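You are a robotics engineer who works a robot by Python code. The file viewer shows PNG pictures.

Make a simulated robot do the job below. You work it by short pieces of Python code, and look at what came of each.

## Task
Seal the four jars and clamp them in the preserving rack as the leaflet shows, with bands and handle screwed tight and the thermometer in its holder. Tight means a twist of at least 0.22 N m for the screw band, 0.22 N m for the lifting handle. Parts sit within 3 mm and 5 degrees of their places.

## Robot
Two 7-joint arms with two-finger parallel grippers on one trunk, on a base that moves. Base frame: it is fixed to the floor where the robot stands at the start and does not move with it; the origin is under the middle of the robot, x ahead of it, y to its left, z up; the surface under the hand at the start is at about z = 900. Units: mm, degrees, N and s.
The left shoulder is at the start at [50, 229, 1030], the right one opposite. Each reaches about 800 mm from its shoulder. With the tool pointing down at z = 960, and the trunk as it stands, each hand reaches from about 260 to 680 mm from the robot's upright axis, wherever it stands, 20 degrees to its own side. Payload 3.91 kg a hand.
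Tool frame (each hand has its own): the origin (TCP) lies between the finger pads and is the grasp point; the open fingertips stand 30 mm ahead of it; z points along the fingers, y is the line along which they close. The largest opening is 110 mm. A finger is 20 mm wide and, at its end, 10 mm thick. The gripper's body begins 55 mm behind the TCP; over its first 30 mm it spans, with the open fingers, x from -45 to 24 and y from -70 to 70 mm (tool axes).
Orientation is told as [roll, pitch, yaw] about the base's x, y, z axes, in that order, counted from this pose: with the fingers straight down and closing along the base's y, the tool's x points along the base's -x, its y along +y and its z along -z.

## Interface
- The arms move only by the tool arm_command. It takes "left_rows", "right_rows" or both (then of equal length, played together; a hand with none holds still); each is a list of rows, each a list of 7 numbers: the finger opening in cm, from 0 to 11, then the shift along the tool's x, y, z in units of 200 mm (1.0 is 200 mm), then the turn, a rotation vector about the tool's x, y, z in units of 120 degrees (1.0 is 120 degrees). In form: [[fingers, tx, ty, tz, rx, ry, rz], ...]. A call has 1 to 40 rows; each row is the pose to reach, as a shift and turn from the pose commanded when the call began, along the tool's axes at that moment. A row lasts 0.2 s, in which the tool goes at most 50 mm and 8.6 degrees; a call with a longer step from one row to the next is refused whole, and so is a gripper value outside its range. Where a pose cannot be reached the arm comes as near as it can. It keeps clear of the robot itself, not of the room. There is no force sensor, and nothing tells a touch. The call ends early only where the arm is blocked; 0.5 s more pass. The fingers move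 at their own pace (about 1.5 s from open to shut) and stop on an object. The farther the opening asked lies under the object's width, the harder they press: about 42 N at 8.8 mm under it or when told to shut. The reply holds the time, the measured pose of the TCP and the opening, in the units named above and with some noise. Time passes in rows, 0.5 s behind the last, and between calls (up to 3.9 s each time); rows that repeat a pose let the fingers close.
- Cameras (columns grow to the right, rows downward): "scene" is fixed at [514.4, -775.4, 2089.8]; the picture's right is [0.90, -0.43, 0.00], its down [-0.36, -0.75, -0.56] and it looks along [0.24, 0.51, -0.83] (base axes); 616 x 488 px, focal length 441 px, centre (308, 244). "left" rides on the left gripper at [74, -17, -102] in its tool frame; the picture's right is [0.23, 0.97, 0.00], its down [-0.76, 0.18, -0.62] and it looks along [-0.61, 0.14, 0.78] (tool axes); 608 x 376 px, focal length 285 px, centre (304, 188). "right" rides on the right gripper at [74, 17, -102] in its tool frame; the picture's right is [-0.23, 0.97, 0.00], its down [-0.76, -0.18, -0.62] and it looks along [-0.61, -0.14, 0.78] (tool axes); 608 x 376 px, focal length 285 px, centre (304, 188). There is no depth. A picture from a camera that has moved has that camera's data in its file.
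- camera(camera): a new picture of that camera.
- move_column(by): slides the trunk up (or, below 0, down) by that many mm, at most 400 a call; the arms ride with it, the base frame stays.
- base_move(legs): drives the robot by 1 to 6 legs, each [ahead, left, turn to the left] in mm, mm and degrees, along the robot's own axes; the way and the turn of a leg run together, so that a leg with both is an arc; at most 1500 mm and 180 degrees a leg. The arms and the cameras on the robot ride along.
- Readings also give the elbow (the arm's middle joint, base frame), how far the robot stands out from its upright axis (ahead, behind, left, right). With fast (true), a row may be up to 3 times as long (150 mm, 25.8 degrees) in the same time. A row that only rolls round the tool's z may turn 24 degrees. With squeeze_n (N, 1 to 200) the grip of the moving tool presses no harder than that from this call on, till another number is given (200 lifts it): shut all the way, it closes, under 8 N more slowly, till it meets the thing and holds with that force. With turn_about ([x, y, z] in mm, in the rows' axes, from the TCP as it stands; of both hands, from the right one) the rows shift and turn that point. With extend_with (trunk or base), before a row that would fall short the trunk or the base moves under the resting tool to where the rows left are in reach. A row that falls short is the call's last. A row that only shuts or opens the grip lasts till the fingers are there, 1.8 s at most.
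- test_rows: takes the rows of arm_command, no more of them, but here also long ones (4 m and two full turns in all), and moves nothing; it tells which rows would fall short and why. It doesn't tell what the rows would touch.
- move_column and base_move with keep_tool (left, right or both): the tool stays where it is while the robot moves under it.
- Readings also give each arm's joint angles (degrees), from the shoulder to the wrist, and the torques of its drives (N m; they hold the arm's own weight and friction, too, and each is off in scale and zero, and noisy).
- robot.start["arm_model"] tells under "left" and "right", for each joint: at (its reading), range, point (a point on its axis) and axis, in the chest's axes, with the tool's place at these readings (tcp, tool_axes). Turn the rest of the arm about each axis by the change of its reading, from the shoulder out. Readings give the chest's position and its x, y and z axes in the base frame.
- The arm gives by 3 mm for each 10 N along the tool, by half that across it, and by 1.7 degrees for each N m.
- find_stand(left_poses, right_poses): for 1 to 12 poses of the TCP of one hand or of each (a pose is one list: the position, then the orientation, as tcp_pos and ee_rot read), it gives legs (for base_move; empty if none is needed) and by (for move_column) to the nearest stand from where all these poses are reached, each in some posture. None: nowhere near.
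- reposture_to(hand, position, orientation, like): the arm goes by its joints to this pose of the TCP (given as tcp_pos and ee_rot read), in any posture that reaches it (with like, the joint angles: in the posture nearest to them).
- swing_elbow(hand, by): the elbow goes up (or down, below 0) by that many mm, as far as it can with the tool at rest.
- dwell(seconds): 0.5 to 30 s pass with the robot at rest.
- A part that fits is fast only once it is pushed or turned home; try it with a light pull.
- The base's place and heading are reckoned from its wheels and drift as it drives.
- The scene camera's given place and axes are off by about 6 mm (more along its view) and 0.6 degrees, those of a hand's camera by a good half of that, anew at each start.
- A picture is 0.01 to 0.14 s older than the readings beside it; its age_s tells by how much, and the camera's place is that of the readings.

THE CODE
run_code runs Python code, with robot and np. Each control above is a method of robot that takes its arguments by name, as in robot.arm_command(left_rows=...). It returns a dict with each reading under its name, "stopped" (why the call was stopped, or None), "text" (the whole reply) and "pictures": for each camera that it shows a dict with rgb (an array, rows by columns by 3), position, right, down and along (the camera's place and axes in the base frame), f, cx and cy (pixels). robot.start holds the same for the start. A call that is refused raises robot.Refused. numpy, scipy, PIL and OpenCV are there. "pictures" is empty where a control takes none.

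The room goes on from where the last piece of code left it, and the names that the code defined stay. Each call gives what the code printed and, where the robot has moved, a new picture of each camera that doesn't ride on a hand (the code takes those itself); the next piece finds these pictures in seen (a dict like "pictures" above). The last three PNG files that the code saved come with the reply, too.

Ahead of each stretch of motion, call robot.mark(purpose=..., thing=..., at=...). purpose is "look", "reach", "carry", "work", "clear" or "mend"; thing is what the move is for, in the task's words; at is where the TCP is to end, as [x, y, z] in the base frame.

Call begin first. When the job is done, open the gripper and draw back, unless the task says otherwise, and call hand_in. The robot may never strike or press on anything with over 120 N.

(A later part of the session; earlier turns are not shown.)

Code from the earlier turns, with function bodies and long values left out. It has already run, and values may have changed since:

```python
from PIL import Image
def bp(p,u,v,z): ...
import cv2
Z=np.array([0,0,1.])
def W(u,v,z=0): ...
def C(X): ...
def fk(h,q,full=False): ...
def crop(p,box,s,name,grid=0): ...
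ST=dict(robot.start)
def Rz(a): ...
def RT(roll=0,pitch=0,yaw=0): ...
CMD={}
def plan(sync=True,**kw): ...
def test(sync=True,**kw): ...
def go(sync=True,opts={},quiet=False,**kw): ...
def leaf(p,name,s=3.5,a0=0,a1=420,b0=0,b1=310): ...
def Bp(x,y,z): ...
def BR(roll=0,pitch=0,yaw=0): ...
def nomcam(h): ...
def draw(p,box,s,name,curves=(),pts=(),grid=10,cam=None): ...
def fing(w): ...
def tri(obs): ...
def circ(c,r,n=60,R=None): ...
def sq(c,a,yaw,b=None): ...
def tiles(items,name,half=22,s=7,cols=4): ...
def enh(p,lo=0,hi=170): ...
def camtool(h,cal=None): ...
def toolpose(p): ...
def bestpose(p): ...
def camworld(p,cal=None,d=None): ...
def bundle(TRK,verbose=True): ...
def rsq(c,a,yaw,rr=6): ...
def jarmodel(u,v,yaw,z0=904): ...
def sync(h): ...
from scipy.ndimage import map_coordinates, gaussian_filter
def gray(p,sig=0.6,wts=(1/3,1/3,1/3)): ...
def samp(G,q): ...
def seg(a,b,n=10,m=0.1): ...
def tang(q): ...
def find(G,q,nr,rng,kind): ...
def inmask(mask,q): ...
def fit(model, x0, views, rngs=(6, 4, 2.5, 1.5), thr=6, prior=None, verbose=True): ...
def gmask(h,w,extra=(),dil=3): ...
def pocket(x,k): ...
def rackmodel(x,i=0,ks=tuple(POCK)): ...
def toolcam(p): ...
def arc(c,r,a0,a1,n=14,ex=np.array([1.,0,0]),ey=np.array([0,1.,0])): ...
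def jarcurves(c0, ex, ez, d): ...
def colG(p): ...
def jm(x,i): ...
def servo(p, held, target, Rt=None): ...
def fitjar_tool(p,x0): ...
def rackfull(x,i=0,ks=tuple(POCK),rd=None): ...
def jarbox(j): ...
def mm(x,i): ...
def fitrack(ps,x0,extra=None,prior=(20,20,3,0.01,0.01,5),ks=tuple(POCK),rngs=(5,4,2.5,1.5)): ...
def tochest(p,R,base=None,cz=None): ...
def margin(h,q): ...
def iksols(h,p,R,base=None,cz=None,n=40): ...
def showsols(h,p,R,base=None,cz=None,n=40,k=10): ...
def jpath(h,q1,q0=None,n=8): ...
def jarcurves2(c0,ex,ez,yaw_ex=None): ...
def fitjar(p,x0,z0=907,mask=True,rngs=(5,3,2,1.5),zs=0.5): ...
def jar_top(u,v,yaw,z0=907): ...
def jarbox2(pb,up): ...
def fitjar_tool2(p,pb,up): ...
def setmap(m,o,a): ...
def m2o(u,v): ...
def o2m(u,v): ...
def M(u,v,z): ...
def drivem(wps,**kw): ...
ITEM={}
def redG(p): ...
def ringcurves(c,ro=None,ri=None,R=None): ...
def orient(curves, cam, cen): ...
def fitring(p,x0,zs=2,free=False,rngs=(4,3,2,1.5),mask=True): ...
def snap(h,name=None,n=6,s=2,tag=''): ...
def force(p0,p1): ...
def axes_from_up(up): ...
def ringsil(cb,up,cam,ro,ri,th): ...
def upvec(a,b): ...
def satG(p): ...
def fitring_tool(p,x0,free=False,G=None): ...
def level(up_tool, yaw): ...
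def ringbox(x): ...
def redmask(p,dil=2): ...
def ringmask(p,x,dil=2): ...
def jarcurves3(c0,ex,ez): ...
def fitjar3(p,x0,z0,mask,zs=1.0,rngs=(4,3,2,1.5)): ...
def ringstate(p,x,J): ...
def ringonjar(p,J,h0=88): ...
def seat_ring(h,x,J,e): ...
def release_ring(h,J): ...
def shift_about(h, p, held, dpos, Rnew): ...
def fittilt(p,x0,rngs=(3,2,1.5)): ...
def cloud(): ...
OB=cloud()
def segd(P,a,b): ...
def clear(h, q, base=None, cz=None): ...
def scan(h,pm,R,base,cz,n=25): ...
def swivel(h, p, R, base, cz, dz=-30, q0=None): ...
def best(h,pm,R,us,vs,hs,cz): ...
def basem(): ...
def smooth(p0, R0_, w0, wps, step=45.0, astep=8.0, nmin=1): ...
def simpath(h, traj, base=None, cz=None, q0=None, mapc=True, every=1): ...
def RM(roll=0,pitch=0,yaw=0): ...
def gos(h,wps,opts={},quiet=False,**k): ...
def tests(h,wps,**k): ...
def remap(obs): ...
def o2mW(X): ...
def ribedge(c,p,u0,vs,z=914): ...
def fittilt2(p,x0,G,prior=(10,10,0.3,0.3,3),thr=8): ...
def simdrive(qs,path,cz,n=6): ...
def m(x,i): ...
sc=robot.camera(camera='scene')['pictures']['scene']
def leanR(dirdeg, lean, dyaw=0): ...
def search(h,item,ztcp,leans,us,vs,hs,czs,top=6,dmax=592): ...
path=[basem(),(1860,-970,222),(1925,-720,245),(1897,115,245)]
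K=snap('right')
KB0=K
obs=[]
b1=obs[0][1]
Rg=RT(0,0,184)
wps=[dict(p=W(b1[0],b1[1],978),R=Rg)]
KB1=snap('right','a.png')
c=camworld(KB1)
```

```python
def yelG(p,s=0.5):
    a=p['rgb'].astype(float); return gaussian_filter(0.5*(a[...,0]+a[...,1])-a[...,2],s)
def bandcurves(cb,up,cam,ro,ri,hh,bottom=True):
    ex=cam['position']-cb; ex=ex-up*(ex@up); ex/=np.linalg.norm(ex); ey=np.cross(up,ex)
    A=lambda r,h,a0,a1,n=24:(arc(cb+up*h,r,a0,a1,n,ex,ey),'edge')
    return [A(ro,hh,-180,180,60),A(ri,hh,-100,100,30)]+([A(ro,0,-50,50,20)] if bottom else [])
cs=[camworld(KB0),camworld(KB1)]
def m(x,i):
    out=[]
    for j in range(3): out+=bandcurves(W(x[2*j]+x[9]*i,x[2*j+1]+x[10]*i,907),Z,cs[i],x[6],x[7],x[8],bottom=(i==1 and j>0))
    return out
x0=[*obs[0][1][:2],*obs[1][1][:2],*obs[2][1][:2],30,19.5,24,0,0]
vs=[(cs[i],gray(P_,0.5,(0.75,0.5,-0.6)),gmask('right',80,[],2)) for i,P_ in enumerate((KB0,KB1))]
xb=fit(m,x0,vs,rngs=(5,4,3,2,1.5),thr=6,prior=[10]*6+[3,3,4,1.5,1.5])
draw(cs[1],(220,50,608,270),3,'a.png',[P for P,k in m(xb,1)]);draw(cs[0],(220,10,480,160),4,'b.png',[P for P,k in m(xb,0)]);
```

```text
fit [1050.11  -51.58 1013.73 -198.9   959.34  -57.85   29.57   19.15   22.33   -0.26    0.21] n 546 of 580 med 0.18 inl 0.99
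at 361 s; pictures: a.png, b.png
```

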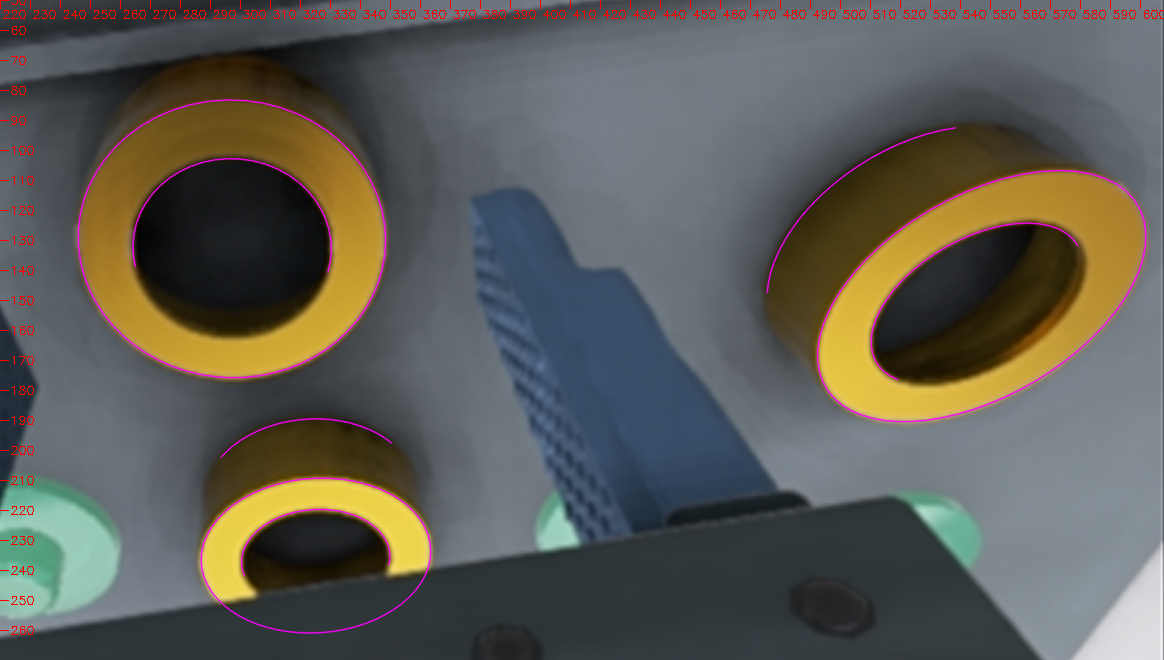

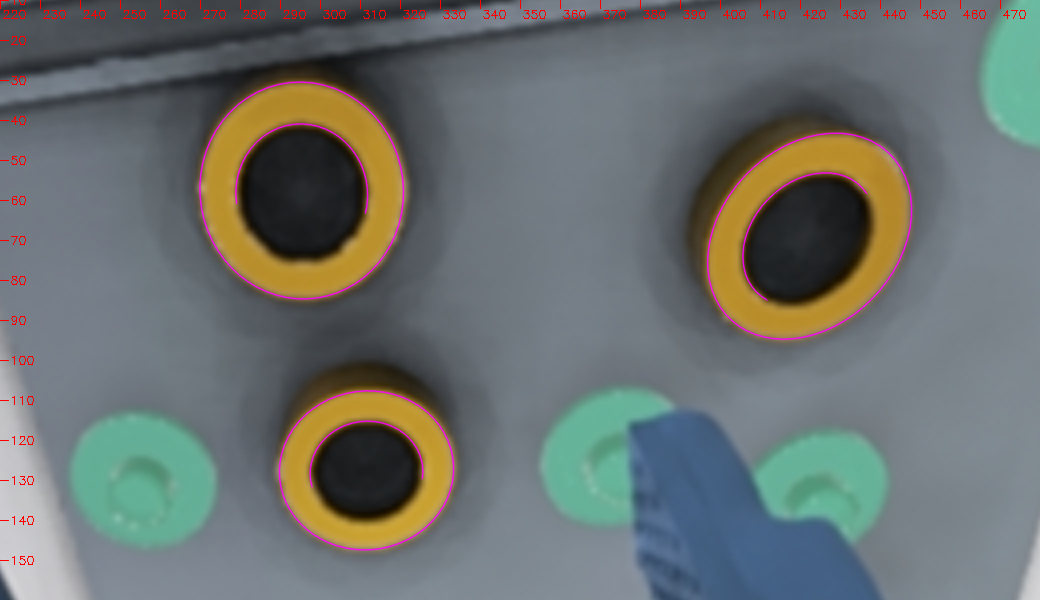

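```python
BD=[29.57,19.15,22.33]
T,R=bestpose(KB1)
wp=shift_about('right',KB1,[0,0,30],W(1049.9,-51.4,911.2)-(T+R@[0,0,30]),RT(0,0,184))
go(sync=False,opts=dict(squeeze_n=25),right=[dict(wp,w=72,n=3),dict(w=40,n=5)])
K=snap('right')
def fitband_tool(p,x0,prior=(3,3,3,2,0.7),G=None,rngs=(4,3,2,1.5),bottom=True):
    c=toolcam(p); m=lambda x,i: bandcurves(np.array(x[:3]),upvec(x[3],x[4]),c,*BD,bottom=bottom)
    x=fit(m,list(x0[:5]),[(c,gray(p,0.5,(0.75,0.5,-0.6)) if G is None else G,gmask(p['h'],p['w'],[],0))],rngs=rngs,thr=6,prior=list(prior))
    return x,[P for P,k in m(x,0)]
xb1,cv=fitband_tool(K,[0,0,34,0,0])
draw(toolcam(K),(200,70,410,240),5,'a.png',cv);
```

```text
right n 8 t 363.6 at [1049.3  -50.   940.3] err [-1.3  0.6 -0.7] [ 0.06 -0.22  0.12] w 58.6 q [83.3, 70.6, -113.2, 55.0, -73.9, 65.1, -136.6] cz 1276.0
fit [ 1.7   0.05 32.06  0.32 -0.53] n 82 of 110 med 0.22 inl 0.89
at 364 s; pictures: scene, a.png
```

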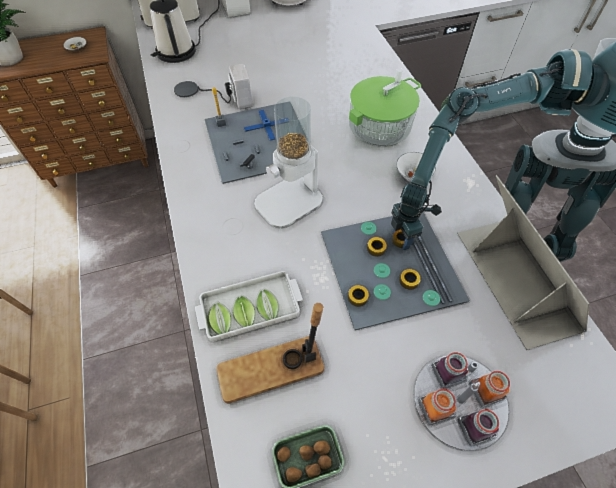

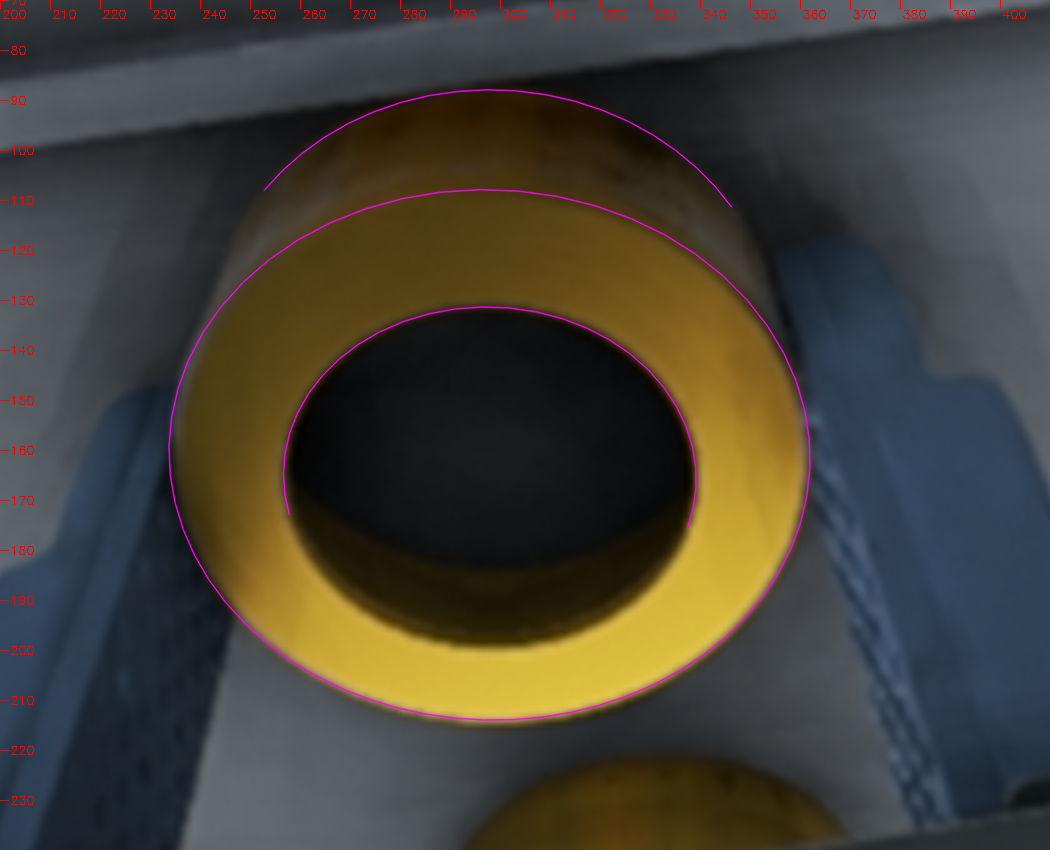

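```python
p0,R0c=CMD['right']
wps=[dict(p=p0+Z*70),dict(p=M(1175,-50,1150),R=BR(0,0,-55)),dict(p=M(1260,-130,1245),R=BR(0,0,-40)),dict(p=M(1400,-165,1255),R=BR(0,-2,-20)),dict(p=Bp(385,-242,1240),R=BR(0,-4,0))]
tr=smooth(p0,R0c,40,wps); q=simpath('right',tr); tests('right',wps)
simdrive({'right':q,'left':ST['left_joint angles']},[basem(),(1930,200,190),(1895,300,128)],1277,6)
```

```text
0 [1051.  -51.  983.] [  90.   74. -113.   60.  -78.   71. -134.] 0.0 [179. 127. 170. 211. 135.]
1 [1051.  -51. 1025.] [  96.   76. -111.   62.  -81.   77. -133.] 0.0 [191. 137. 170. 197. 121.]
2 [1055.  -59. 1067.] [ 102.   76. -110.   64.  -84.   84. -133.] 0.0 [196. 146. 165. 184. 114.]
3 [1063.  -72. 1108.] [ 106.   75. -108.   65.  -85.   90. -133.] 0.0 [196. 154. 163. 176. 117.]
4 [1072.  -88. 1145.] [ 110.   73. -106.   65.  -86.   95. -133.] 0.0 [193. 161. 165. 172. 126.]
5 [1086. -106. 1178.] [ 113.   70. -105.   65.  -86.   99. -134.] 0.0 [190. 167. 168. 169. 139.]
6 [1110. -130. 1211.] [ 115.   67. -104.   66.  -85.  103. -134.] 0.0 [186. 171. 170. 164. 153.]
7 [1138. -154. 1236.] [ 117.   63. -102.   68.  -83.  105. -133.] 0.0 [182. 174. 170. 159. 166.]
8 [1168. -172. 1246.] [ 118.   62. -101.   72.  -82.  106. -132.] 0.0 [181. 174. 162. 148. 169.]
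9 [1206. -186. 1251.] [ 118.   61. -100.   78.  -80.  106. -130.] 0.0 [180. 172. 149. 134. 171.]
10 [1249. -198. 1254.] [ 118.   59.  -99.   85.  -78.  105. -127.] 0.0 [179. 172. 141. 128. 178.]
11 [1293. -201. 1255.] [ 119.   59.  -98.   92.  -76.  105. -124.] 0.0 [180. 173. 142. 129. 192.]
12 [1333. -195. 1254.] [ 119.   59.  -97.  100.  -74.  103. -123.] 0.0 [181. 174. 148. 129. 206.]
13 [1373. -186. 1248.] [ 119.   59.  -96.  108.  -72.  102. -122.] 0.0 [182. 176. 158. 132. 221.]
14 [1413. -171. 1240.] [ 119.   58.  -94.  116.  -70.   99. -121.] 0.0 [182. 177. 173. 140. 236.]
15 rows: every row is in reach
[1901.  122.  236.] [('right', [1487.0, -60.0, 1241.0], [253.0, 208.0, 159.0, 130.0, 227.0]), ('left', [1885.0, -326.0, 1231.0], [584.0, 516.0, 474.0, 436.0, 516.0])]
[1907.  138.  227.] [('right', [1469.0, 24.0, 1241.0], [200.0, 210.0, 160.0, 145.0, 233.0]), ('left', [1820.0, -302.0, 1231.0], [564.0, 462.0, 419.0, 381.0, 465.0])]
[1913.  153.  217.] [('right', [1462.0, 110.0, 1241.0], [172.0, 182.0, 197.0, 177.0, 265.0]), ('left', [1757.0, -267.0, 1231.0], [541.0, 410.0, 365.0, 330.0, 417.0])]
[1918.  169.  208.] [('right', [1467.0, 198.0, 1241.0], [175.0, 185.0, 258.0, 227.0, 317.0]), ('left', [1698.0, -222.0, 1231.0], [515.0, 363.0, 315.0, 283.0, 371.0])]
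[1924.  184.  199.] [('right', [1483.0, 285.0, 1241.0], [211.0, 219.0, 244.0, 206.0, 300.0]), ('left', [1644.0, -166.0, 1231.0], [475.0, 323.0, 269.0, 242.0, 331.0])]
[1930.  200.  190.] [('right', [1510.0, 369.0, 1241.0], [268.0, 253.0, 213.0, 180.0, 286.0]), ('left', [1598.0, -102.0, 1231.0], [410.0, 290.0, 231.0, 208.0, 298.0])]
[1924.  217.  180.] [('right', [1541.0, 458.0, 1241.0], [327.0, 270.0, 202.0, 183.0, 276.0]), ('left', [1543.0, -21.0, 1231.0], [326.0, 256.0, 191.0, 178.0, 263.0])]
[1918.  233.  169.] [('right', [1585.0, 540.0, 1241.0], [391.0, 288.0, 223.0, 207.0, 293.0]), ('left', [1501.0, 68.0, 1231.0], [251.0, 237.0, 185.0, 157.0, 260.0])]
[1912.  250.  159.] [('right', [1640.0, 611.0, 1241.0], [444.0, 328.0, 266.0, 241.0, 330.0]), ('left', [1472.0, 163.0, 1231.0], [193.0, 203.0, 225.0, 186.0, 292.0])]
[1907.  267.  149.] [('right', [1703.0, 671.0, 1241.0], [483.0, 378.0, 316.0, 282.0, 372.0]), ('left', [1458.0, 260.0, 1231.0], [154.0, 164.0, 246.0, 218.0, 307.0])]
[1901.  283.  138.] [('right', [1773.0, 718.0, 1241.0], [513.0, 432.0, 378.0, 340.0, 425.0]), ('left', [1458.0, 357.0, 1231.0], [153.0, 163.0, 191.0, 171.0, 258.0])]
[1895.  300.  128.] [('right', [1847.0, 750.0, 1241.0], [541.0, 491.0, 444.0, 405.0, 482.0]), ('left', [1473.0, 452.0, 1231.0], [209.0, 220.0, 162.0, 146.0, 233.0])]
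at 364 s; pictures: scene
```

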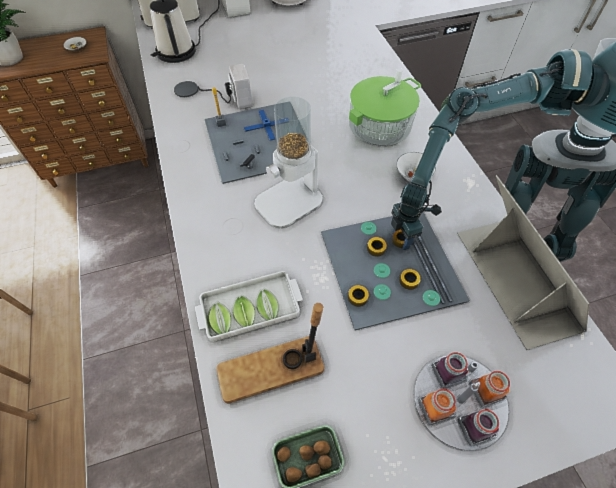

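```python
robot.mark(purpose='carry',thing='screw band',at=M(1165,-524,1030).round().tolist())
gos('right',wps)
K=snap('right'); xb1,cv=fitband_tool(K,xb1); draw(toolcam(K),(200,70,410,240),4,'a.png',cv)
robot.mark(purpose='reach',thing='glass lid',at=M(*ITEM['lid1'],945).round().tolist())
drivem([(1925,200,190),(1892,300,128)])
KL=snap('left','b.png')
```

```text
right n 15 t 367.2 at [1414.5 -171.  1240.1] err [ 1.  -0.2  0.1] [ 0.09 -0.04 -0.  ] w 58.6 q [117.6, 58.4, -92.3, 116.6, -70.7, 100.3, -120.4] cz 1276.4
fit [ 0.82 -0.08 34.81  0.54 -1.53] n 77 of 110 med 0.33 inl 0.73
legs [[-83.4, -58.4, -54.8], [70.0, -85.6, -62.0]]
t 372.9 base uvh [1786.9  276.3] 127.15 chest z 1276.1 out [424.0, 295.0, 549.0, 544.0]
  left [1365.   436.3 1228.1] [ -0.2  -6.  137.2] w 64.2 q [119.8, 59.5, -96.2, 119.8, -72.7, 97.4, -109.3]
  right [1743.1  727.4 1240.1] [  0.   -3.9 127. ] w 58.6 q [117.6, 58.4, -92.3, 116.5, -70.7, 100.3, -120.4]
map [1896.  300.]
at 373 s; pictures: scene, a.png, b.png
```

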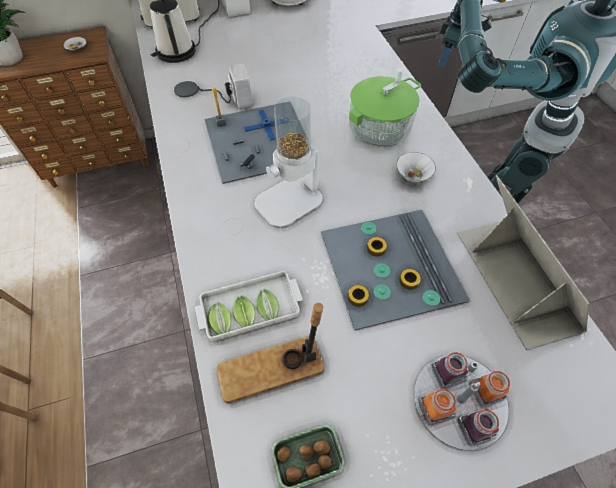

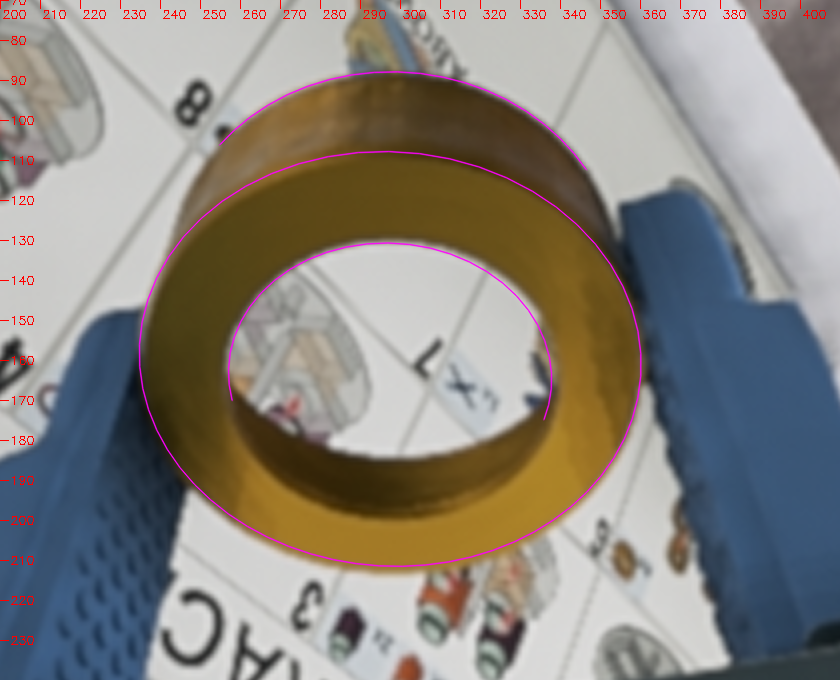

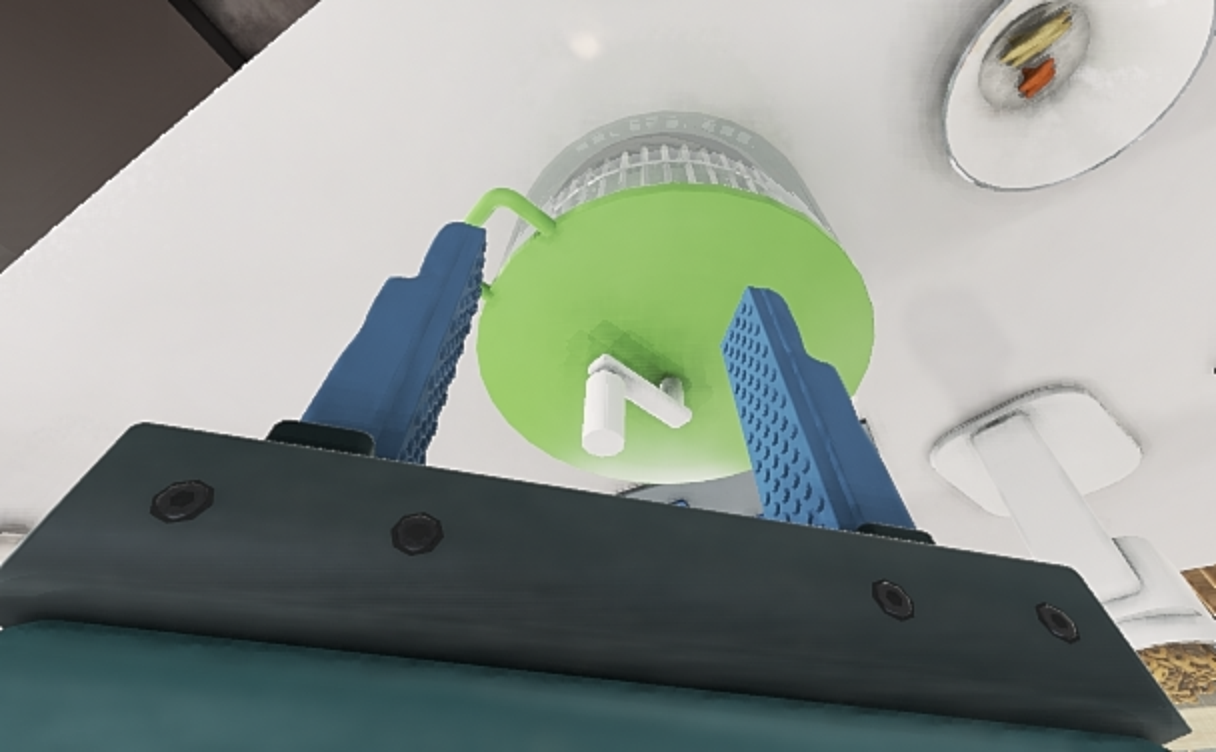

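```python
sync('left'); print(basem())
bm=basem(); sh=np.array(bm[:2])+Rz(bm[2])[:2,:2]@[50,229]; d=ITEM['lid1']-sh; dr=np.degrees(np.arctan2(d[1],d[0])); print(sh,dr,np.linalg.norm(d))
Rg=RM(0,-17,dr); pg=M(*ITEM['lid1'],917)-Rg@[0,0,30]
print(np.linalg.norm(pg-Rg@[0,0,190]-M(*sh,1276)))
wps=[dict(p=M(1330,360,1205),R=RM(0,-9,158),w=42),dict(p=M(1190,215,1110),R=RM(0,-14,180)),dict(p=pg-Rg@[0,0,75],R=Rg)]
tr=smooth(*CMD['left'],64,wps+[dict(p=pg)]); q=simpath('left',tr); tests('left',wps+[dict(p=pg)])
```

```text
(np.float64(1896.3940857540488), np.float64(299.5686160123821), np.float64(125.79555380956504))
[1681.40534004  206.18318238] -167.15255439903845 634.2025711773795
588.9396673779256
0 [1331.  412. 1227.] [ 120.   66.  -97.  119.  -75.   99. -111.] 0.0 [192. 202. 151. 137. 219.]
1 [1298.  388. 1223.] [ 121.   71.  -98.  118.  -78.  101. -113.] 0.0 [163. 173. 144. 128. 209.]
2 [1267.  364. 1217.] [ 121.   77.  -99.  117.  -81.  102. -116.] 0.0 [136. 146. 140. 119. 199.]
3 [1237.  339. 1210.] [ 121.   81. -100.  115.  -85.  103. -118.] 0.0 [114. 124. 139. 114. 192.]
4 [1209.  314. 1202.] [ 120.   85. -100.  112.  -88.  103. -120.] 0.0 [ 96. 106. 144. 113. 188.]
5 [1183.  288. 1189.] [ 120.   89. -101.  110.  -92.  102. -123.] 0.0 [ 80.  90. 149. 114. 184.]
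6 [1157.  262. 1173.] [ 119.   93. -102.  107.  -96.  100. -126.] 0.0 [ 67.  77. 159. 122. 181.]
7 [1133.  236. 1153.] [ 117.   96. -104.  104.  -99.   97. -128.] 0.0 [ 59.  69. 159. 129. 174.]
8 [1110.  209. 1133.] [ 116.   98. -105.  100. -102.   93. -129.] 0.0 [ 54.  64. 163. 133. 168.]
9 [1087.  181. 1114.] [ 115.  100. -107.   96. -104.   89. -131.] 0.0 [ 52.  62. 175. 146. 170.]
10 [1066.  150. 1097.] [ 114.  101. -108.   90. -105.   85. -134.] 0.0 [ 52.  58. 195. 169. 184.]
11 [1045.  113. 1080.] [ 114.  102. -110.   84. -105.   81. -138.] 0.0 [ 51.  52. 204. 187. 210.]
12 [1025.   76. 1063.] [ 113.  102. -112.   76. -104.   77. -142.] 0.0 [ 51.  45. 200. 175. 205.]
13 [1007.   46. 1044.] [ 112.  100. -116.   68. -101.   71. -146.] 0.0 [ 51.  42. 199. 170. 203.]
14 [ 991.   30. 1021.] [ 111.   97. -122.   60.  -96.   65. -147.] 0.0 [ 53.  45. 196. 163. 213.]
15 [978.  27. 988.] [ 107.   90. -133.   51.  -82.   55. -151.] 0.0 [ 64.  59. 188. 155. 229.]
16 [968.  24. 946.] [  92.   80. -141.   40.  -54.   44. -161.] 0.0 [ 85.  83. 182. 149. 222.]
17 rows: every row is in reach
at 373 s; pictures: scene
```

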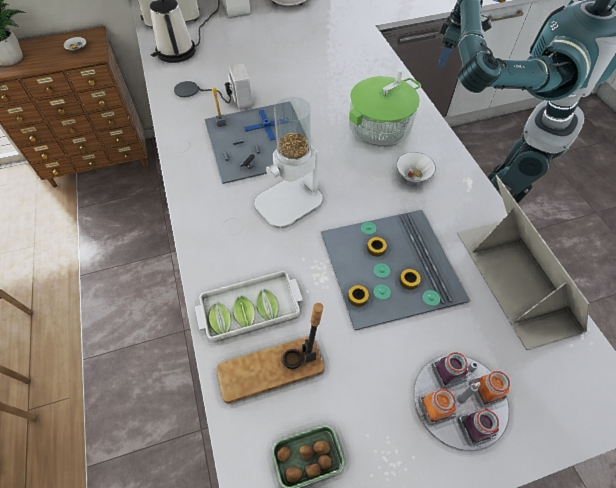

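```python
print(OB[(OB[:,0]>930)&(OB[:,0]<1100)&(OB[:,1]>150)&(OB[:,1]<450)].round()[::3])
print('post foot',C(bp(sc,313,190,915)).round(), 'post by hand cam',[o2m(*C(bp(camworld(KL),*px,912))[:2]).round() for px in[(487,217),(513,207),(466,230),(570,225)]])
wps=[dict(p=M(1300,395,1195),R=RM(0,-10,155),w=42),dict(p=M(1165,300,1130),R=RM(0,-15,172)),dict(p=M(1105,175,1065),R=RM(0,-17,185)),dict(p=pg-Rg@[0,0,45],R=Rg)]
tr=smooth(*CMD['left'],64,wps+[dict(p=pg)]); q=simpath('left',tr); tests('left',wps+[dict(p=pg)])
```

```text
[[ 945.  270. 1030.]
 [ 945.  270. 1104.]
 [ 945.  270. 1177.]
 [ 945.  270. 1251.]
 [ 938.  300. 1030.]
 [ 938.  300. 1104.]
 [ 938.  300. 1177.]
 [ 938.  300. 1251.]
 [ 937.  240. 1030.]
 [ 937.  240. 1104.]
 [ 937.  240. 1177.]
 [ 937.  240. 1251.]
 [ 945.  270. 1030.]
 [ 945.  270. 1104.]
 [ 945.  270. 1177.]
 [ 945.  270. 1251.]]
post foot [946. 279. 915.] post by hand cam [array([943., 340.]), array([952., 290.]), array([916., 387.]), array([828., 188.])]
0 [1325.  422. 1224.] [ 120.   64.  -97.  117.  -76.   99. -113.] 0.0 [197. 207. 144. 130. 212.]
1 [1286.  406. 1218.] [ 119.   69.  -99.  115.  -80.   99. -116.] 0.0 [174. 184. 132. 118. 194.]
2 [1249.  389. 1211.] [ 118.   73. -100.  111.  -83.   99. -120.] 0.0 [154. 164. 123. 106. 177.]
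3 [1214.  371. 1202.] [ 118.   76. -101.  108.  -87.   98. -123.] 0.0 [138. 148. 118.  97. 163.]
4 [1179.  352. 1192.] [ 117.   78. -102.  104.  -90.   97. -125.] 0.0 [124. 134. 116.  90. 153.]
5 [1145.  332. 1180.] [ 116.   81. -103.   99.  -93.   95. -128.] 0.0 [113. 123. 118.  88. 144.]
6 [1111.  310. 1164.] [ 115.   82. -104.   95.  -96.   92. -131.] 0.0 [104. 114. 127.  95. 140.]
7 [1081.  286. 1147.] [ 113.   84. -105.   90.  -98.   88. -132.] 0.0 [ 97. 107. 138. 112. 142.]
8 [1056.  260. 1130.] [ 112.   85. -107.   86. -100.   85. -134.] 0.0 [ 89.  99. 142. 116. 138.]
9 [1036.  230. 1114.] [ 110.   87. -108.   82. -100.   82. -135.] 0.0 [ 82.  92. 155. 130. 142.]
10 [1019.  195. 1097.] [ 109.   89. -109.   78. -101.   79. -137.] 0.0 [ 75.  85. 164. 152. 157.]
11 [1006.  159. 1079.] [ 108.   91. -110.   74. -101.   75. -139.] 0.0 [ 68.  78. 159. 144. 177.]
12 [ 997.  123. 1060.] [ 106.   93. -112.   70. -100.   71. -140.] 0.0 [ 64.  72. 158. 140. 200.]
13 [ 992.   82. 1038.] [ 105.   94. -114.   65.  -97.   67. -144.] 0.0 [ 60.  62. 170. 143. 221.]
14 [ 988.   44. 1015.] [ 102.   95. -118.   60.  -92.   62. -147.] 0.0 [ 59.  54. 186. 154. 222.]
15 [980.  27. 986.] [  99.   91. -125.   52.  -82.   55. -150.] 0.0 [ 63.  58. 189. 156. 230.]
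16 [968.  24. 946.] [  87.   81. -133.   40.  -59.   46. -160.] 0.0 [ 80.  78. 182. 149. 222.]
17 rows: every row is in reach
at 373 s; pictures: scene
```

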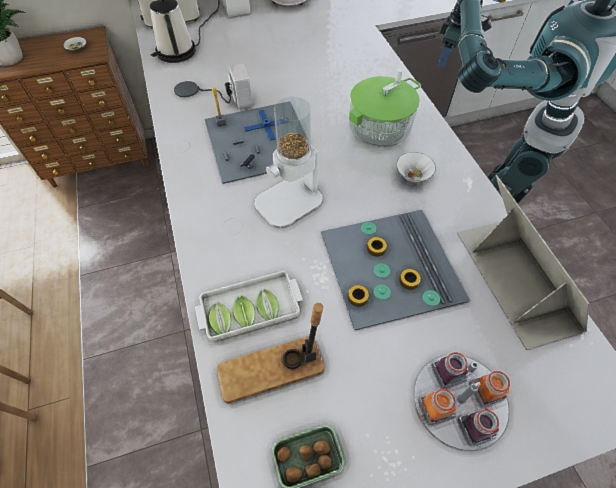

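```python
Rh=RM(0,-13,dr); ph=M(*ITEM['lid1'],917+45)-Rh@[0,0,30]+M(10,2,0)-M(0,0,0)
wps=[dict(p=M(1290,395,1195),R=RM(0,-6,155),w=42),dict(p=M(1150,300,1125),R=RM(0,-6,172)),dict(p=M(1095,175,1060),R=RM(0,-8,185)),dict(p=ph,R=Rh)]
tr=smooth(*CMD['left'],64,wps+[dict(p=pg,R=Rg)]); q=simpath('left',tr); tests('left',wps+[dict(p=pg,R=Rg)])
```

```text
0 [1324.  422. 1225.] [ 119.   64.  -97.  116.  -75.   99. -113.] 0.0 [198. 208. 144. 130. 212.]
1 [1284.  407. 1219.] [ 119.   68.  -99.  113.  -78.  100. -117.] 0.0 [177. 187. 132. 118. 194.]
2 [1246.  391. 1212.] [ 118.   71. -100.  109.  -81.  100. -121.] 0.0 [160. 170. 124. 107. 177.]
3 [1209.  373. 1203.] [ 117.   74. -101.  104.  -84.  100. -125.] 0.0 [146. 156. 118.  98. 164.]
4 [1174.  355. 1194.] [ 116.   76. -102.   99.  -86.   99. -128.] 0.0 [136. 146. 117.  91. 155.]
5 [1139.  336. 1181.] [ 115.   77. -103.   93.  -89.   97. -132.] 0.0 [128. 138. 120.  90. 148.]
6 [1104.  314. 1165.] [ 114.   78. -104.   86.  -90.   95. -135.] 0.0 [123. 133. 131.  99. 145.]
7 [1072.  291. 1147.] [ 112.   78. -105.   79.  -91.   92. -138.] 0.0 [120. 130. 141. 117. 150.]
8 [1046.  266. 1129.] [ 110.   79. -107.   73.  -91.   89. -141.] 0.0 [117. 127. 148. 123. 149.]
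9 [1026.  237. 1112.] [ 108.   80. -108.   68.  -91.   86. -143.] 0.0 [111. 121. 150. 137. 153.]
10 [1009.  202. 1095.] [ 106.   81. -108.   64.  -91.   83. -145.] 0.0 [102. 112. 136. 134. 167.]
11 [ 996.  164. 1077.] [ 104.   83. -110.   59.  -90.   80. -148.] 0.0 [ 94. 104. 132. 121. 187.]
12 [ 988.  128. 1057.] [ 102.   84. -111.   55.  -88.   76. -150.] 0.0 [ 87.  97. 134. 118. 189.]
13 [ 983.   84. 1037.] [  99.   87. -112.   52.  -86.   71. -152.] 0.0 [ 76.  84. 151. 126. 199.]
14 [ 981.   43. 1016.] [  96.   89. -115.   48.  -82.   65. -155.] 0.0 [ 70.  72. 175. 144. 216.]
15 [975.  26. 988.] [  90.   86. -119.   44.  -74.   58. -157.] 0.0 [ 72.  71. 183. 150. 221.]
16 [968.  24. 946.] [  81.   82. -124.   40.  -62.   47. -159.] 0.0 [ 76.  75. 182. 149. 222.]
17 rows: every row is in reach
at 373 s; pictures: scene
```

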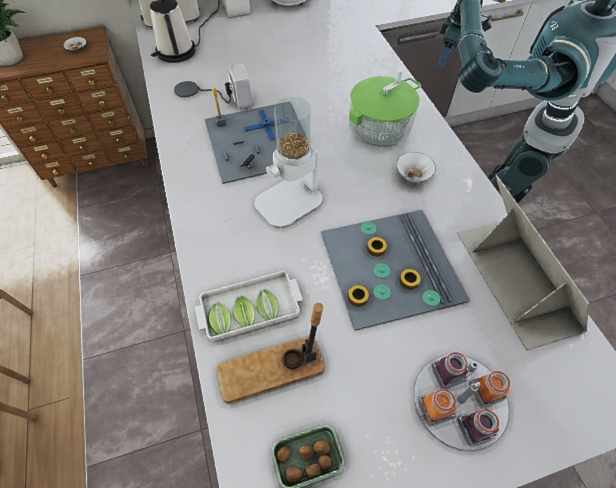

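```python
WPL1=wps
gos('left',wps)
KL=snap('left'); c=camworld(KL); print(clear('left',ST['left_joint angles']))
draw(c,(0,0,608,376),2,'a.png',pts=[M(*ITEM[k],z) for k,z in [('lid1',911),('lid2',911),('lid3',911),('lid4',911),('band3',929.3),('band2',929.3),('band4',929.3),('mA',907),('mD',907)]],grid=50)
crop(KL,(230,60,390,200),6,'b.png');
```

```text
left n 15 t 376.9 at [976.2  26.8 991.5] err [0.4 0.6 0.3] [-0.    0.    0.35] w 46.4 q [81.5, 86.9, -108.1, 44.2, -76.1, 59.4, -156.0] cz 1278.0
[ 71.  70. 183. 150. 221.]
at 377 s; pictures: scene, a.png, b.png
```

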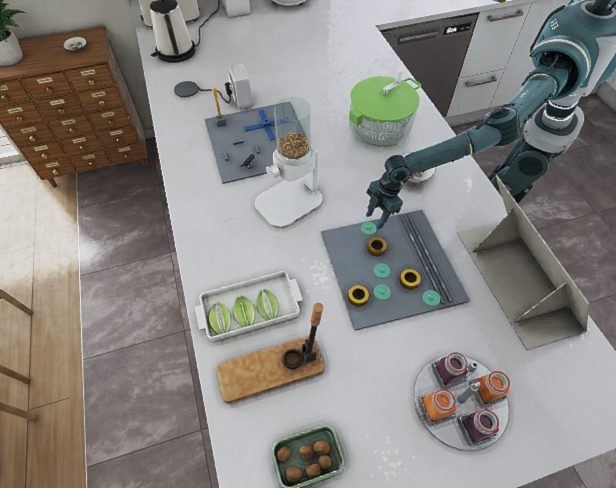

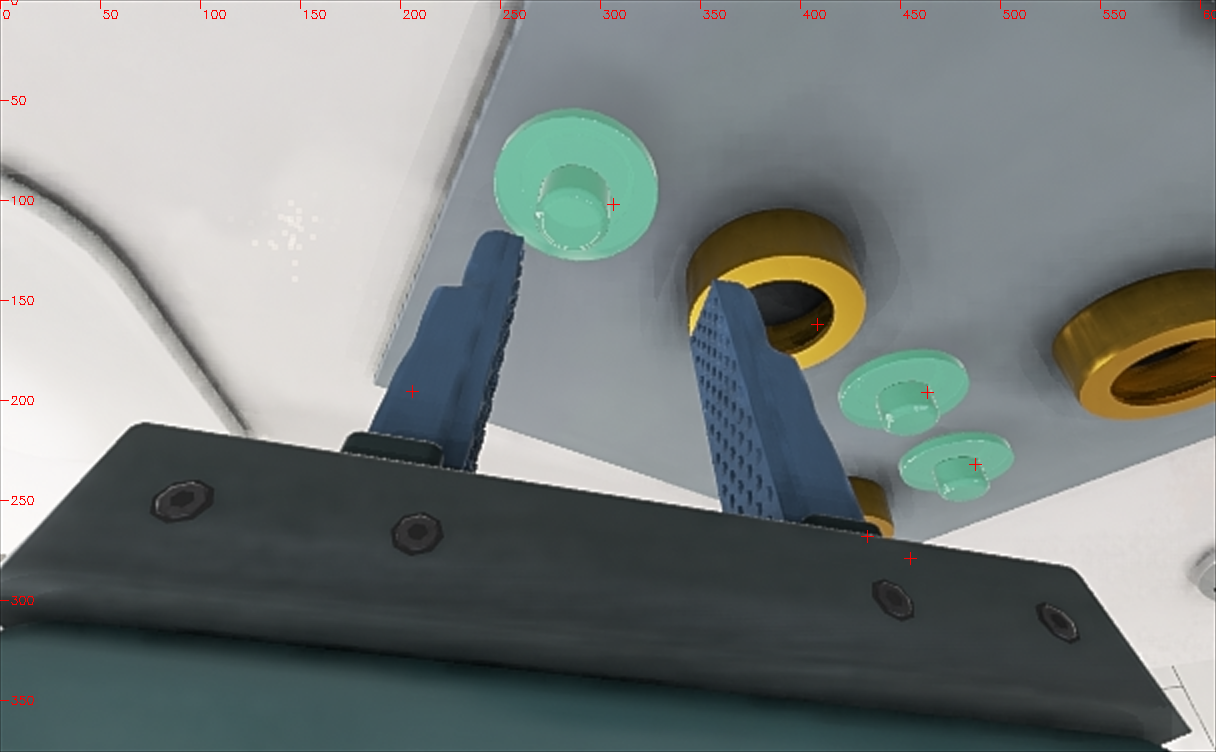

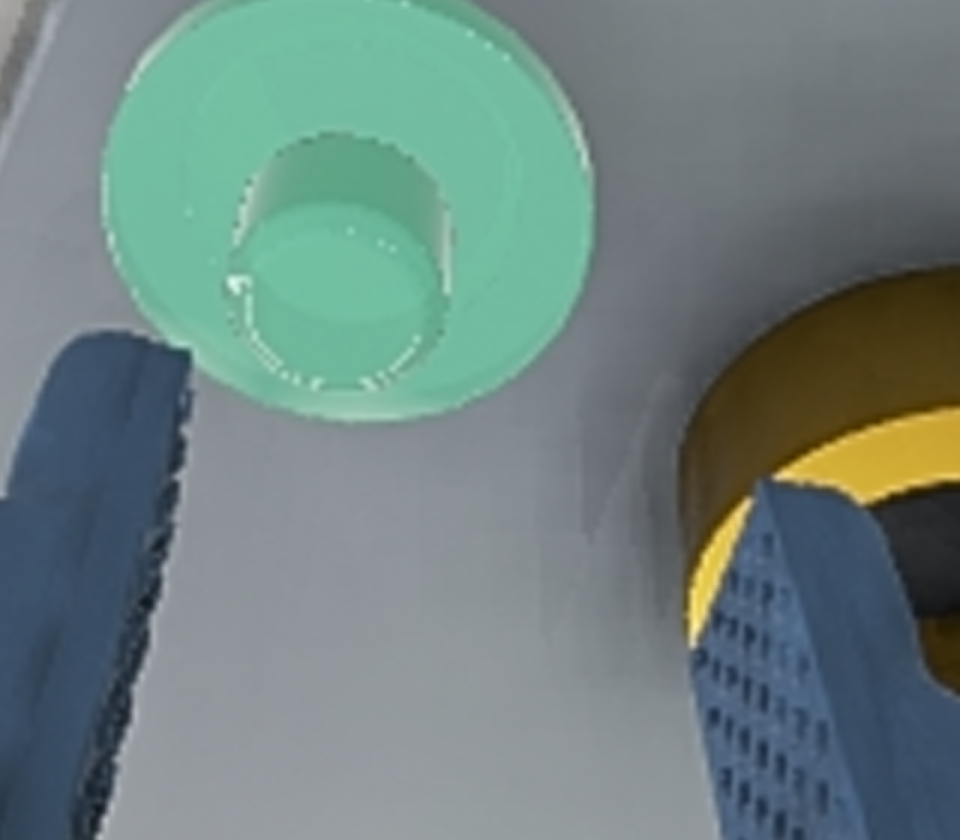

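```python
def enh(p,box,s,lo=None,hi=None,ch=1):
    a=p['rgb'][box[1]:box[3],box[0]:box[2]].astype(float)
    g=a[...,0] if ch==0 else a.mean(2); g=cv2.resize(g,None,fx=s,fy=s,interpolation=cv2.INTER_CUBIC)
    m=np.median(g[g.shape[0]//3:2*g.shape[0]//3,g.shape[1]//3:2*g.shape[1]//3]); return np.clip((g-m)*9+128,0,255).astype(np.uint8)
Image.fromarray(enh(KL,(240,48,336,136),10)).save('a.png')
crop(KL,(412,168,516,258),10,'b.png')
Image.fromarray(enh(KL,(412,168,516,258),10)).save('c.png')
```

```text
at 377 s; pictures: a.png, b.png, c.png
```

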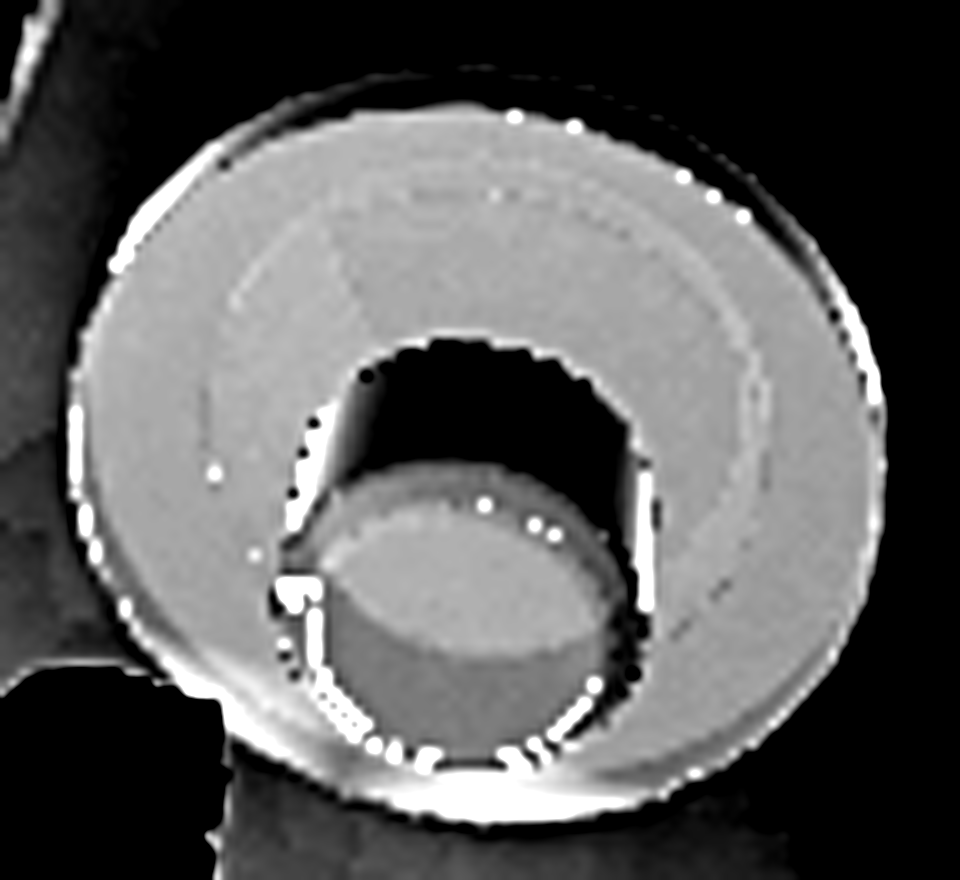

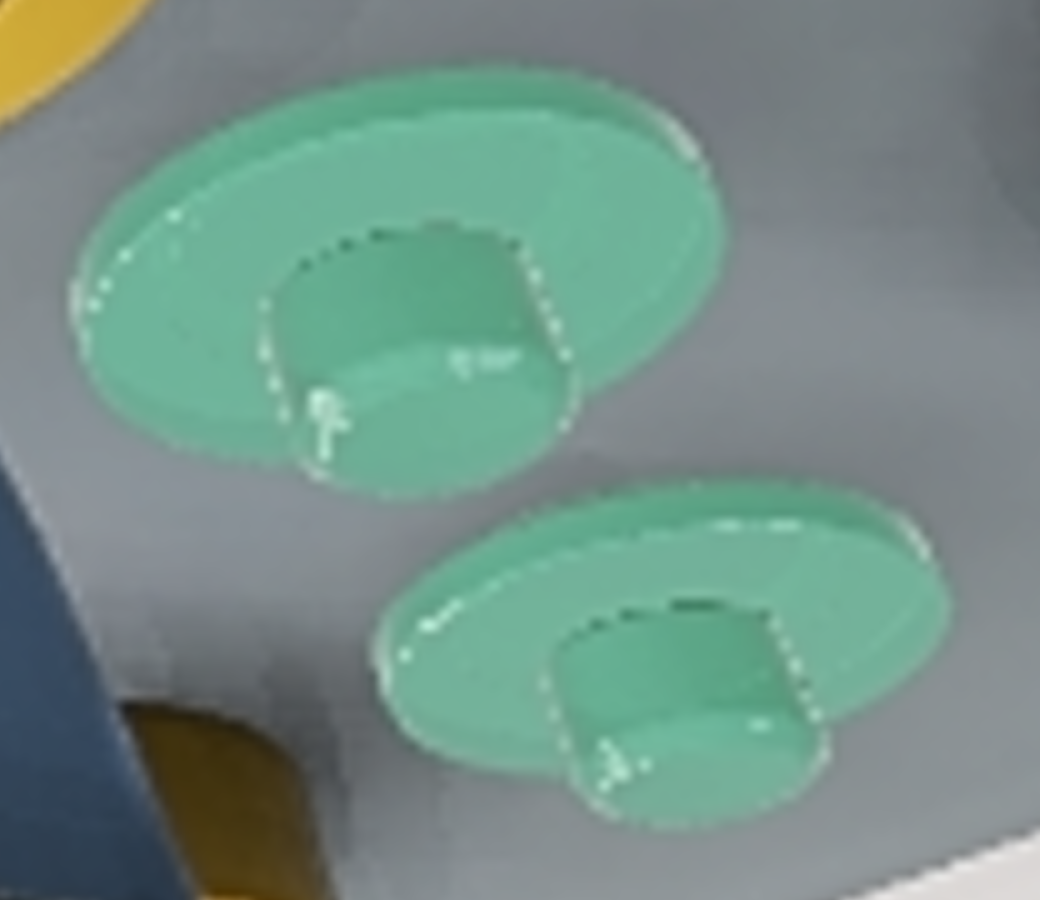

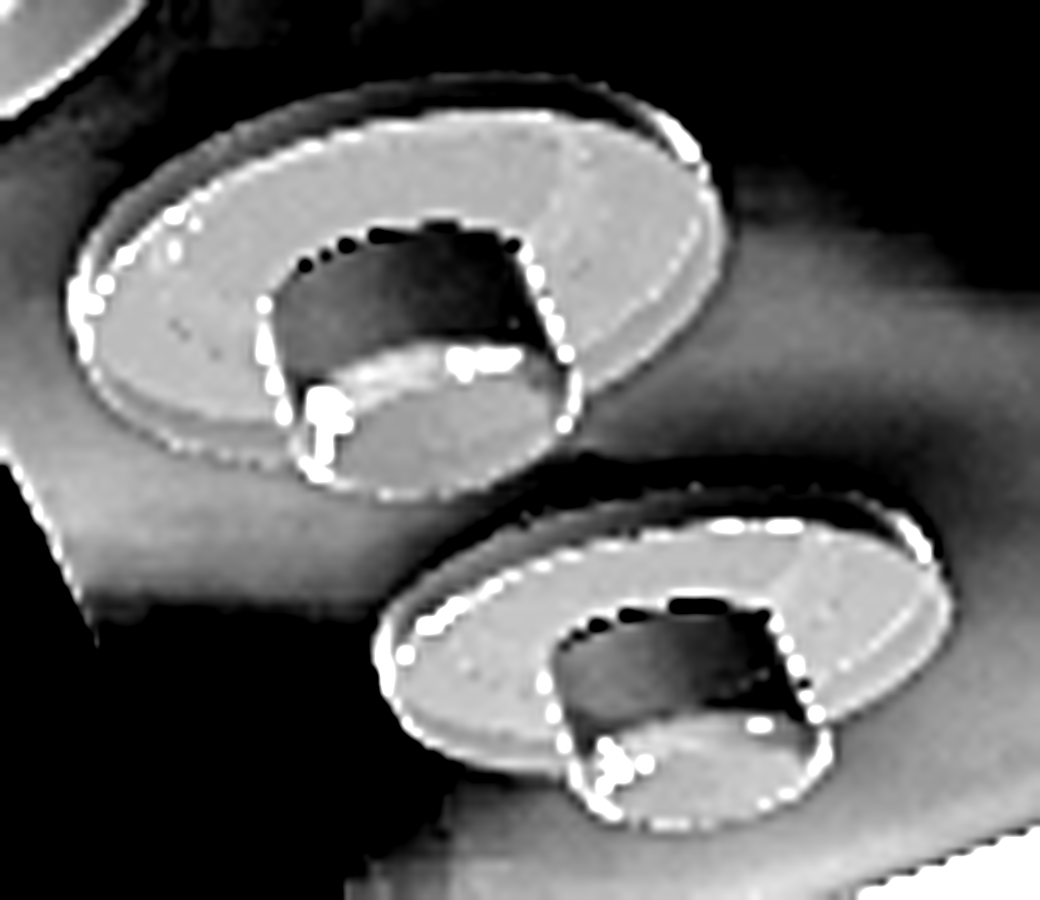

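```python
def grnG(p,s=0.5):
    a=p['rgb'].astype(float); return gaussian_filter(a[...,1]-0.75*a[...,0]-0.25*a[...,2],s)
def lidcurves(c0,up,cam,rd,z1,z2,rk,z3):
    ex=cam['position']-c0; ex=ex-up*(ex@up); ex/=np.linalg.norm(ex); ey=np.cross(up,ex)
    A=lambda r,h,a0,a1,n=24,k='edge':(arc(c0+up*h,r,a0,a1,n,ex,ey),k)
    return [A(rd,z1,-75,75,30),A(rd,z2,105,140,10),A(rd,z2,220,255,10),A(rk,z2,-55,55,12),A(rk,z3,-55,55,12),A(rk,z3,130,230,12)]
cL=camworld(KL); cs=[camworld(KB0),camworld(KB1),cL]
l1=C(bp(cs[0],255.5,130,913))[:2]; l2=C(bp(cs[0],375,124,913))[:2]; l3=C(bp(cs[0],424,133,913))[:2]
sL=C(bp(cL,288,92,913))[:2]-l1; print(l1,l2,l3,sL)
def m(x,i):
    # x: lids(6), dims(5), shift L(2), rot L, shift B1(2)
    def T(p):
        if i==2: return W(*(l1+Rz(x[13])[:2,:2]@(np.array(p)-l1)+x[11:13]),907)
        return W(*(np.array(p)+(x[14:16] if i==1 else 0)),907)
    out=[]
    for j in range(3): out+=lidcurves(T(x[2*j:2*j+2]),Z,cs[i],*x[6:11])
    for b in(xb[2:4],xb[4:6]): out+=bandcurves(T(b),Z,cs[i],*BD,bottom=False)
    return out
def Gs(P_):
    g=grnG(P_); y=gray(P_,0.5,(0.75,0.5,-0.6)); k=gray(P_,0.5,(2.5,0.5,0.5))
    return [g,g,g,k,k,g]*3+[y,y]*2
x0=[*l1,*l2,*l3,26,3,7,10.5,22,*sL,0,-0.26,0.21]
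vs=[(cs[i],Gs(P_),gmask(P_['h'],P_['w'],[],2)) for i,P_ in enumerate((KB0,KB1,KL))]
xl=fit(m,x0,vs,rngs=(6,4,3,2,1.5),thr=8,prior=[10]*6+[3,3,3,3,4,5,5,2,.3,.3])
draw(cL,(235,40,535,265),4,'a.png',[P for P,k in m(xl,2)]);draw(cs[0],(220,90,480,160),5,'b.png',[P for P,k in m(xl,0)]);
```

```text
[961.60311713  22.01941021] [ 943.74455421 -146.38406366] [ 918.14647191 -216.34928759] [-0.3103712  14.57573088]
fit [ 961.61   21.27  943.74 -144.32  916.89 -214.48   24.92    5.32   10.91   11.21   22.95   -1.62   14.46   -0.75   -0.26    0.2 ] n 870 of 1314 med 0.16 inl 0.97
at 377 s; pictures: a.png, b.png
```

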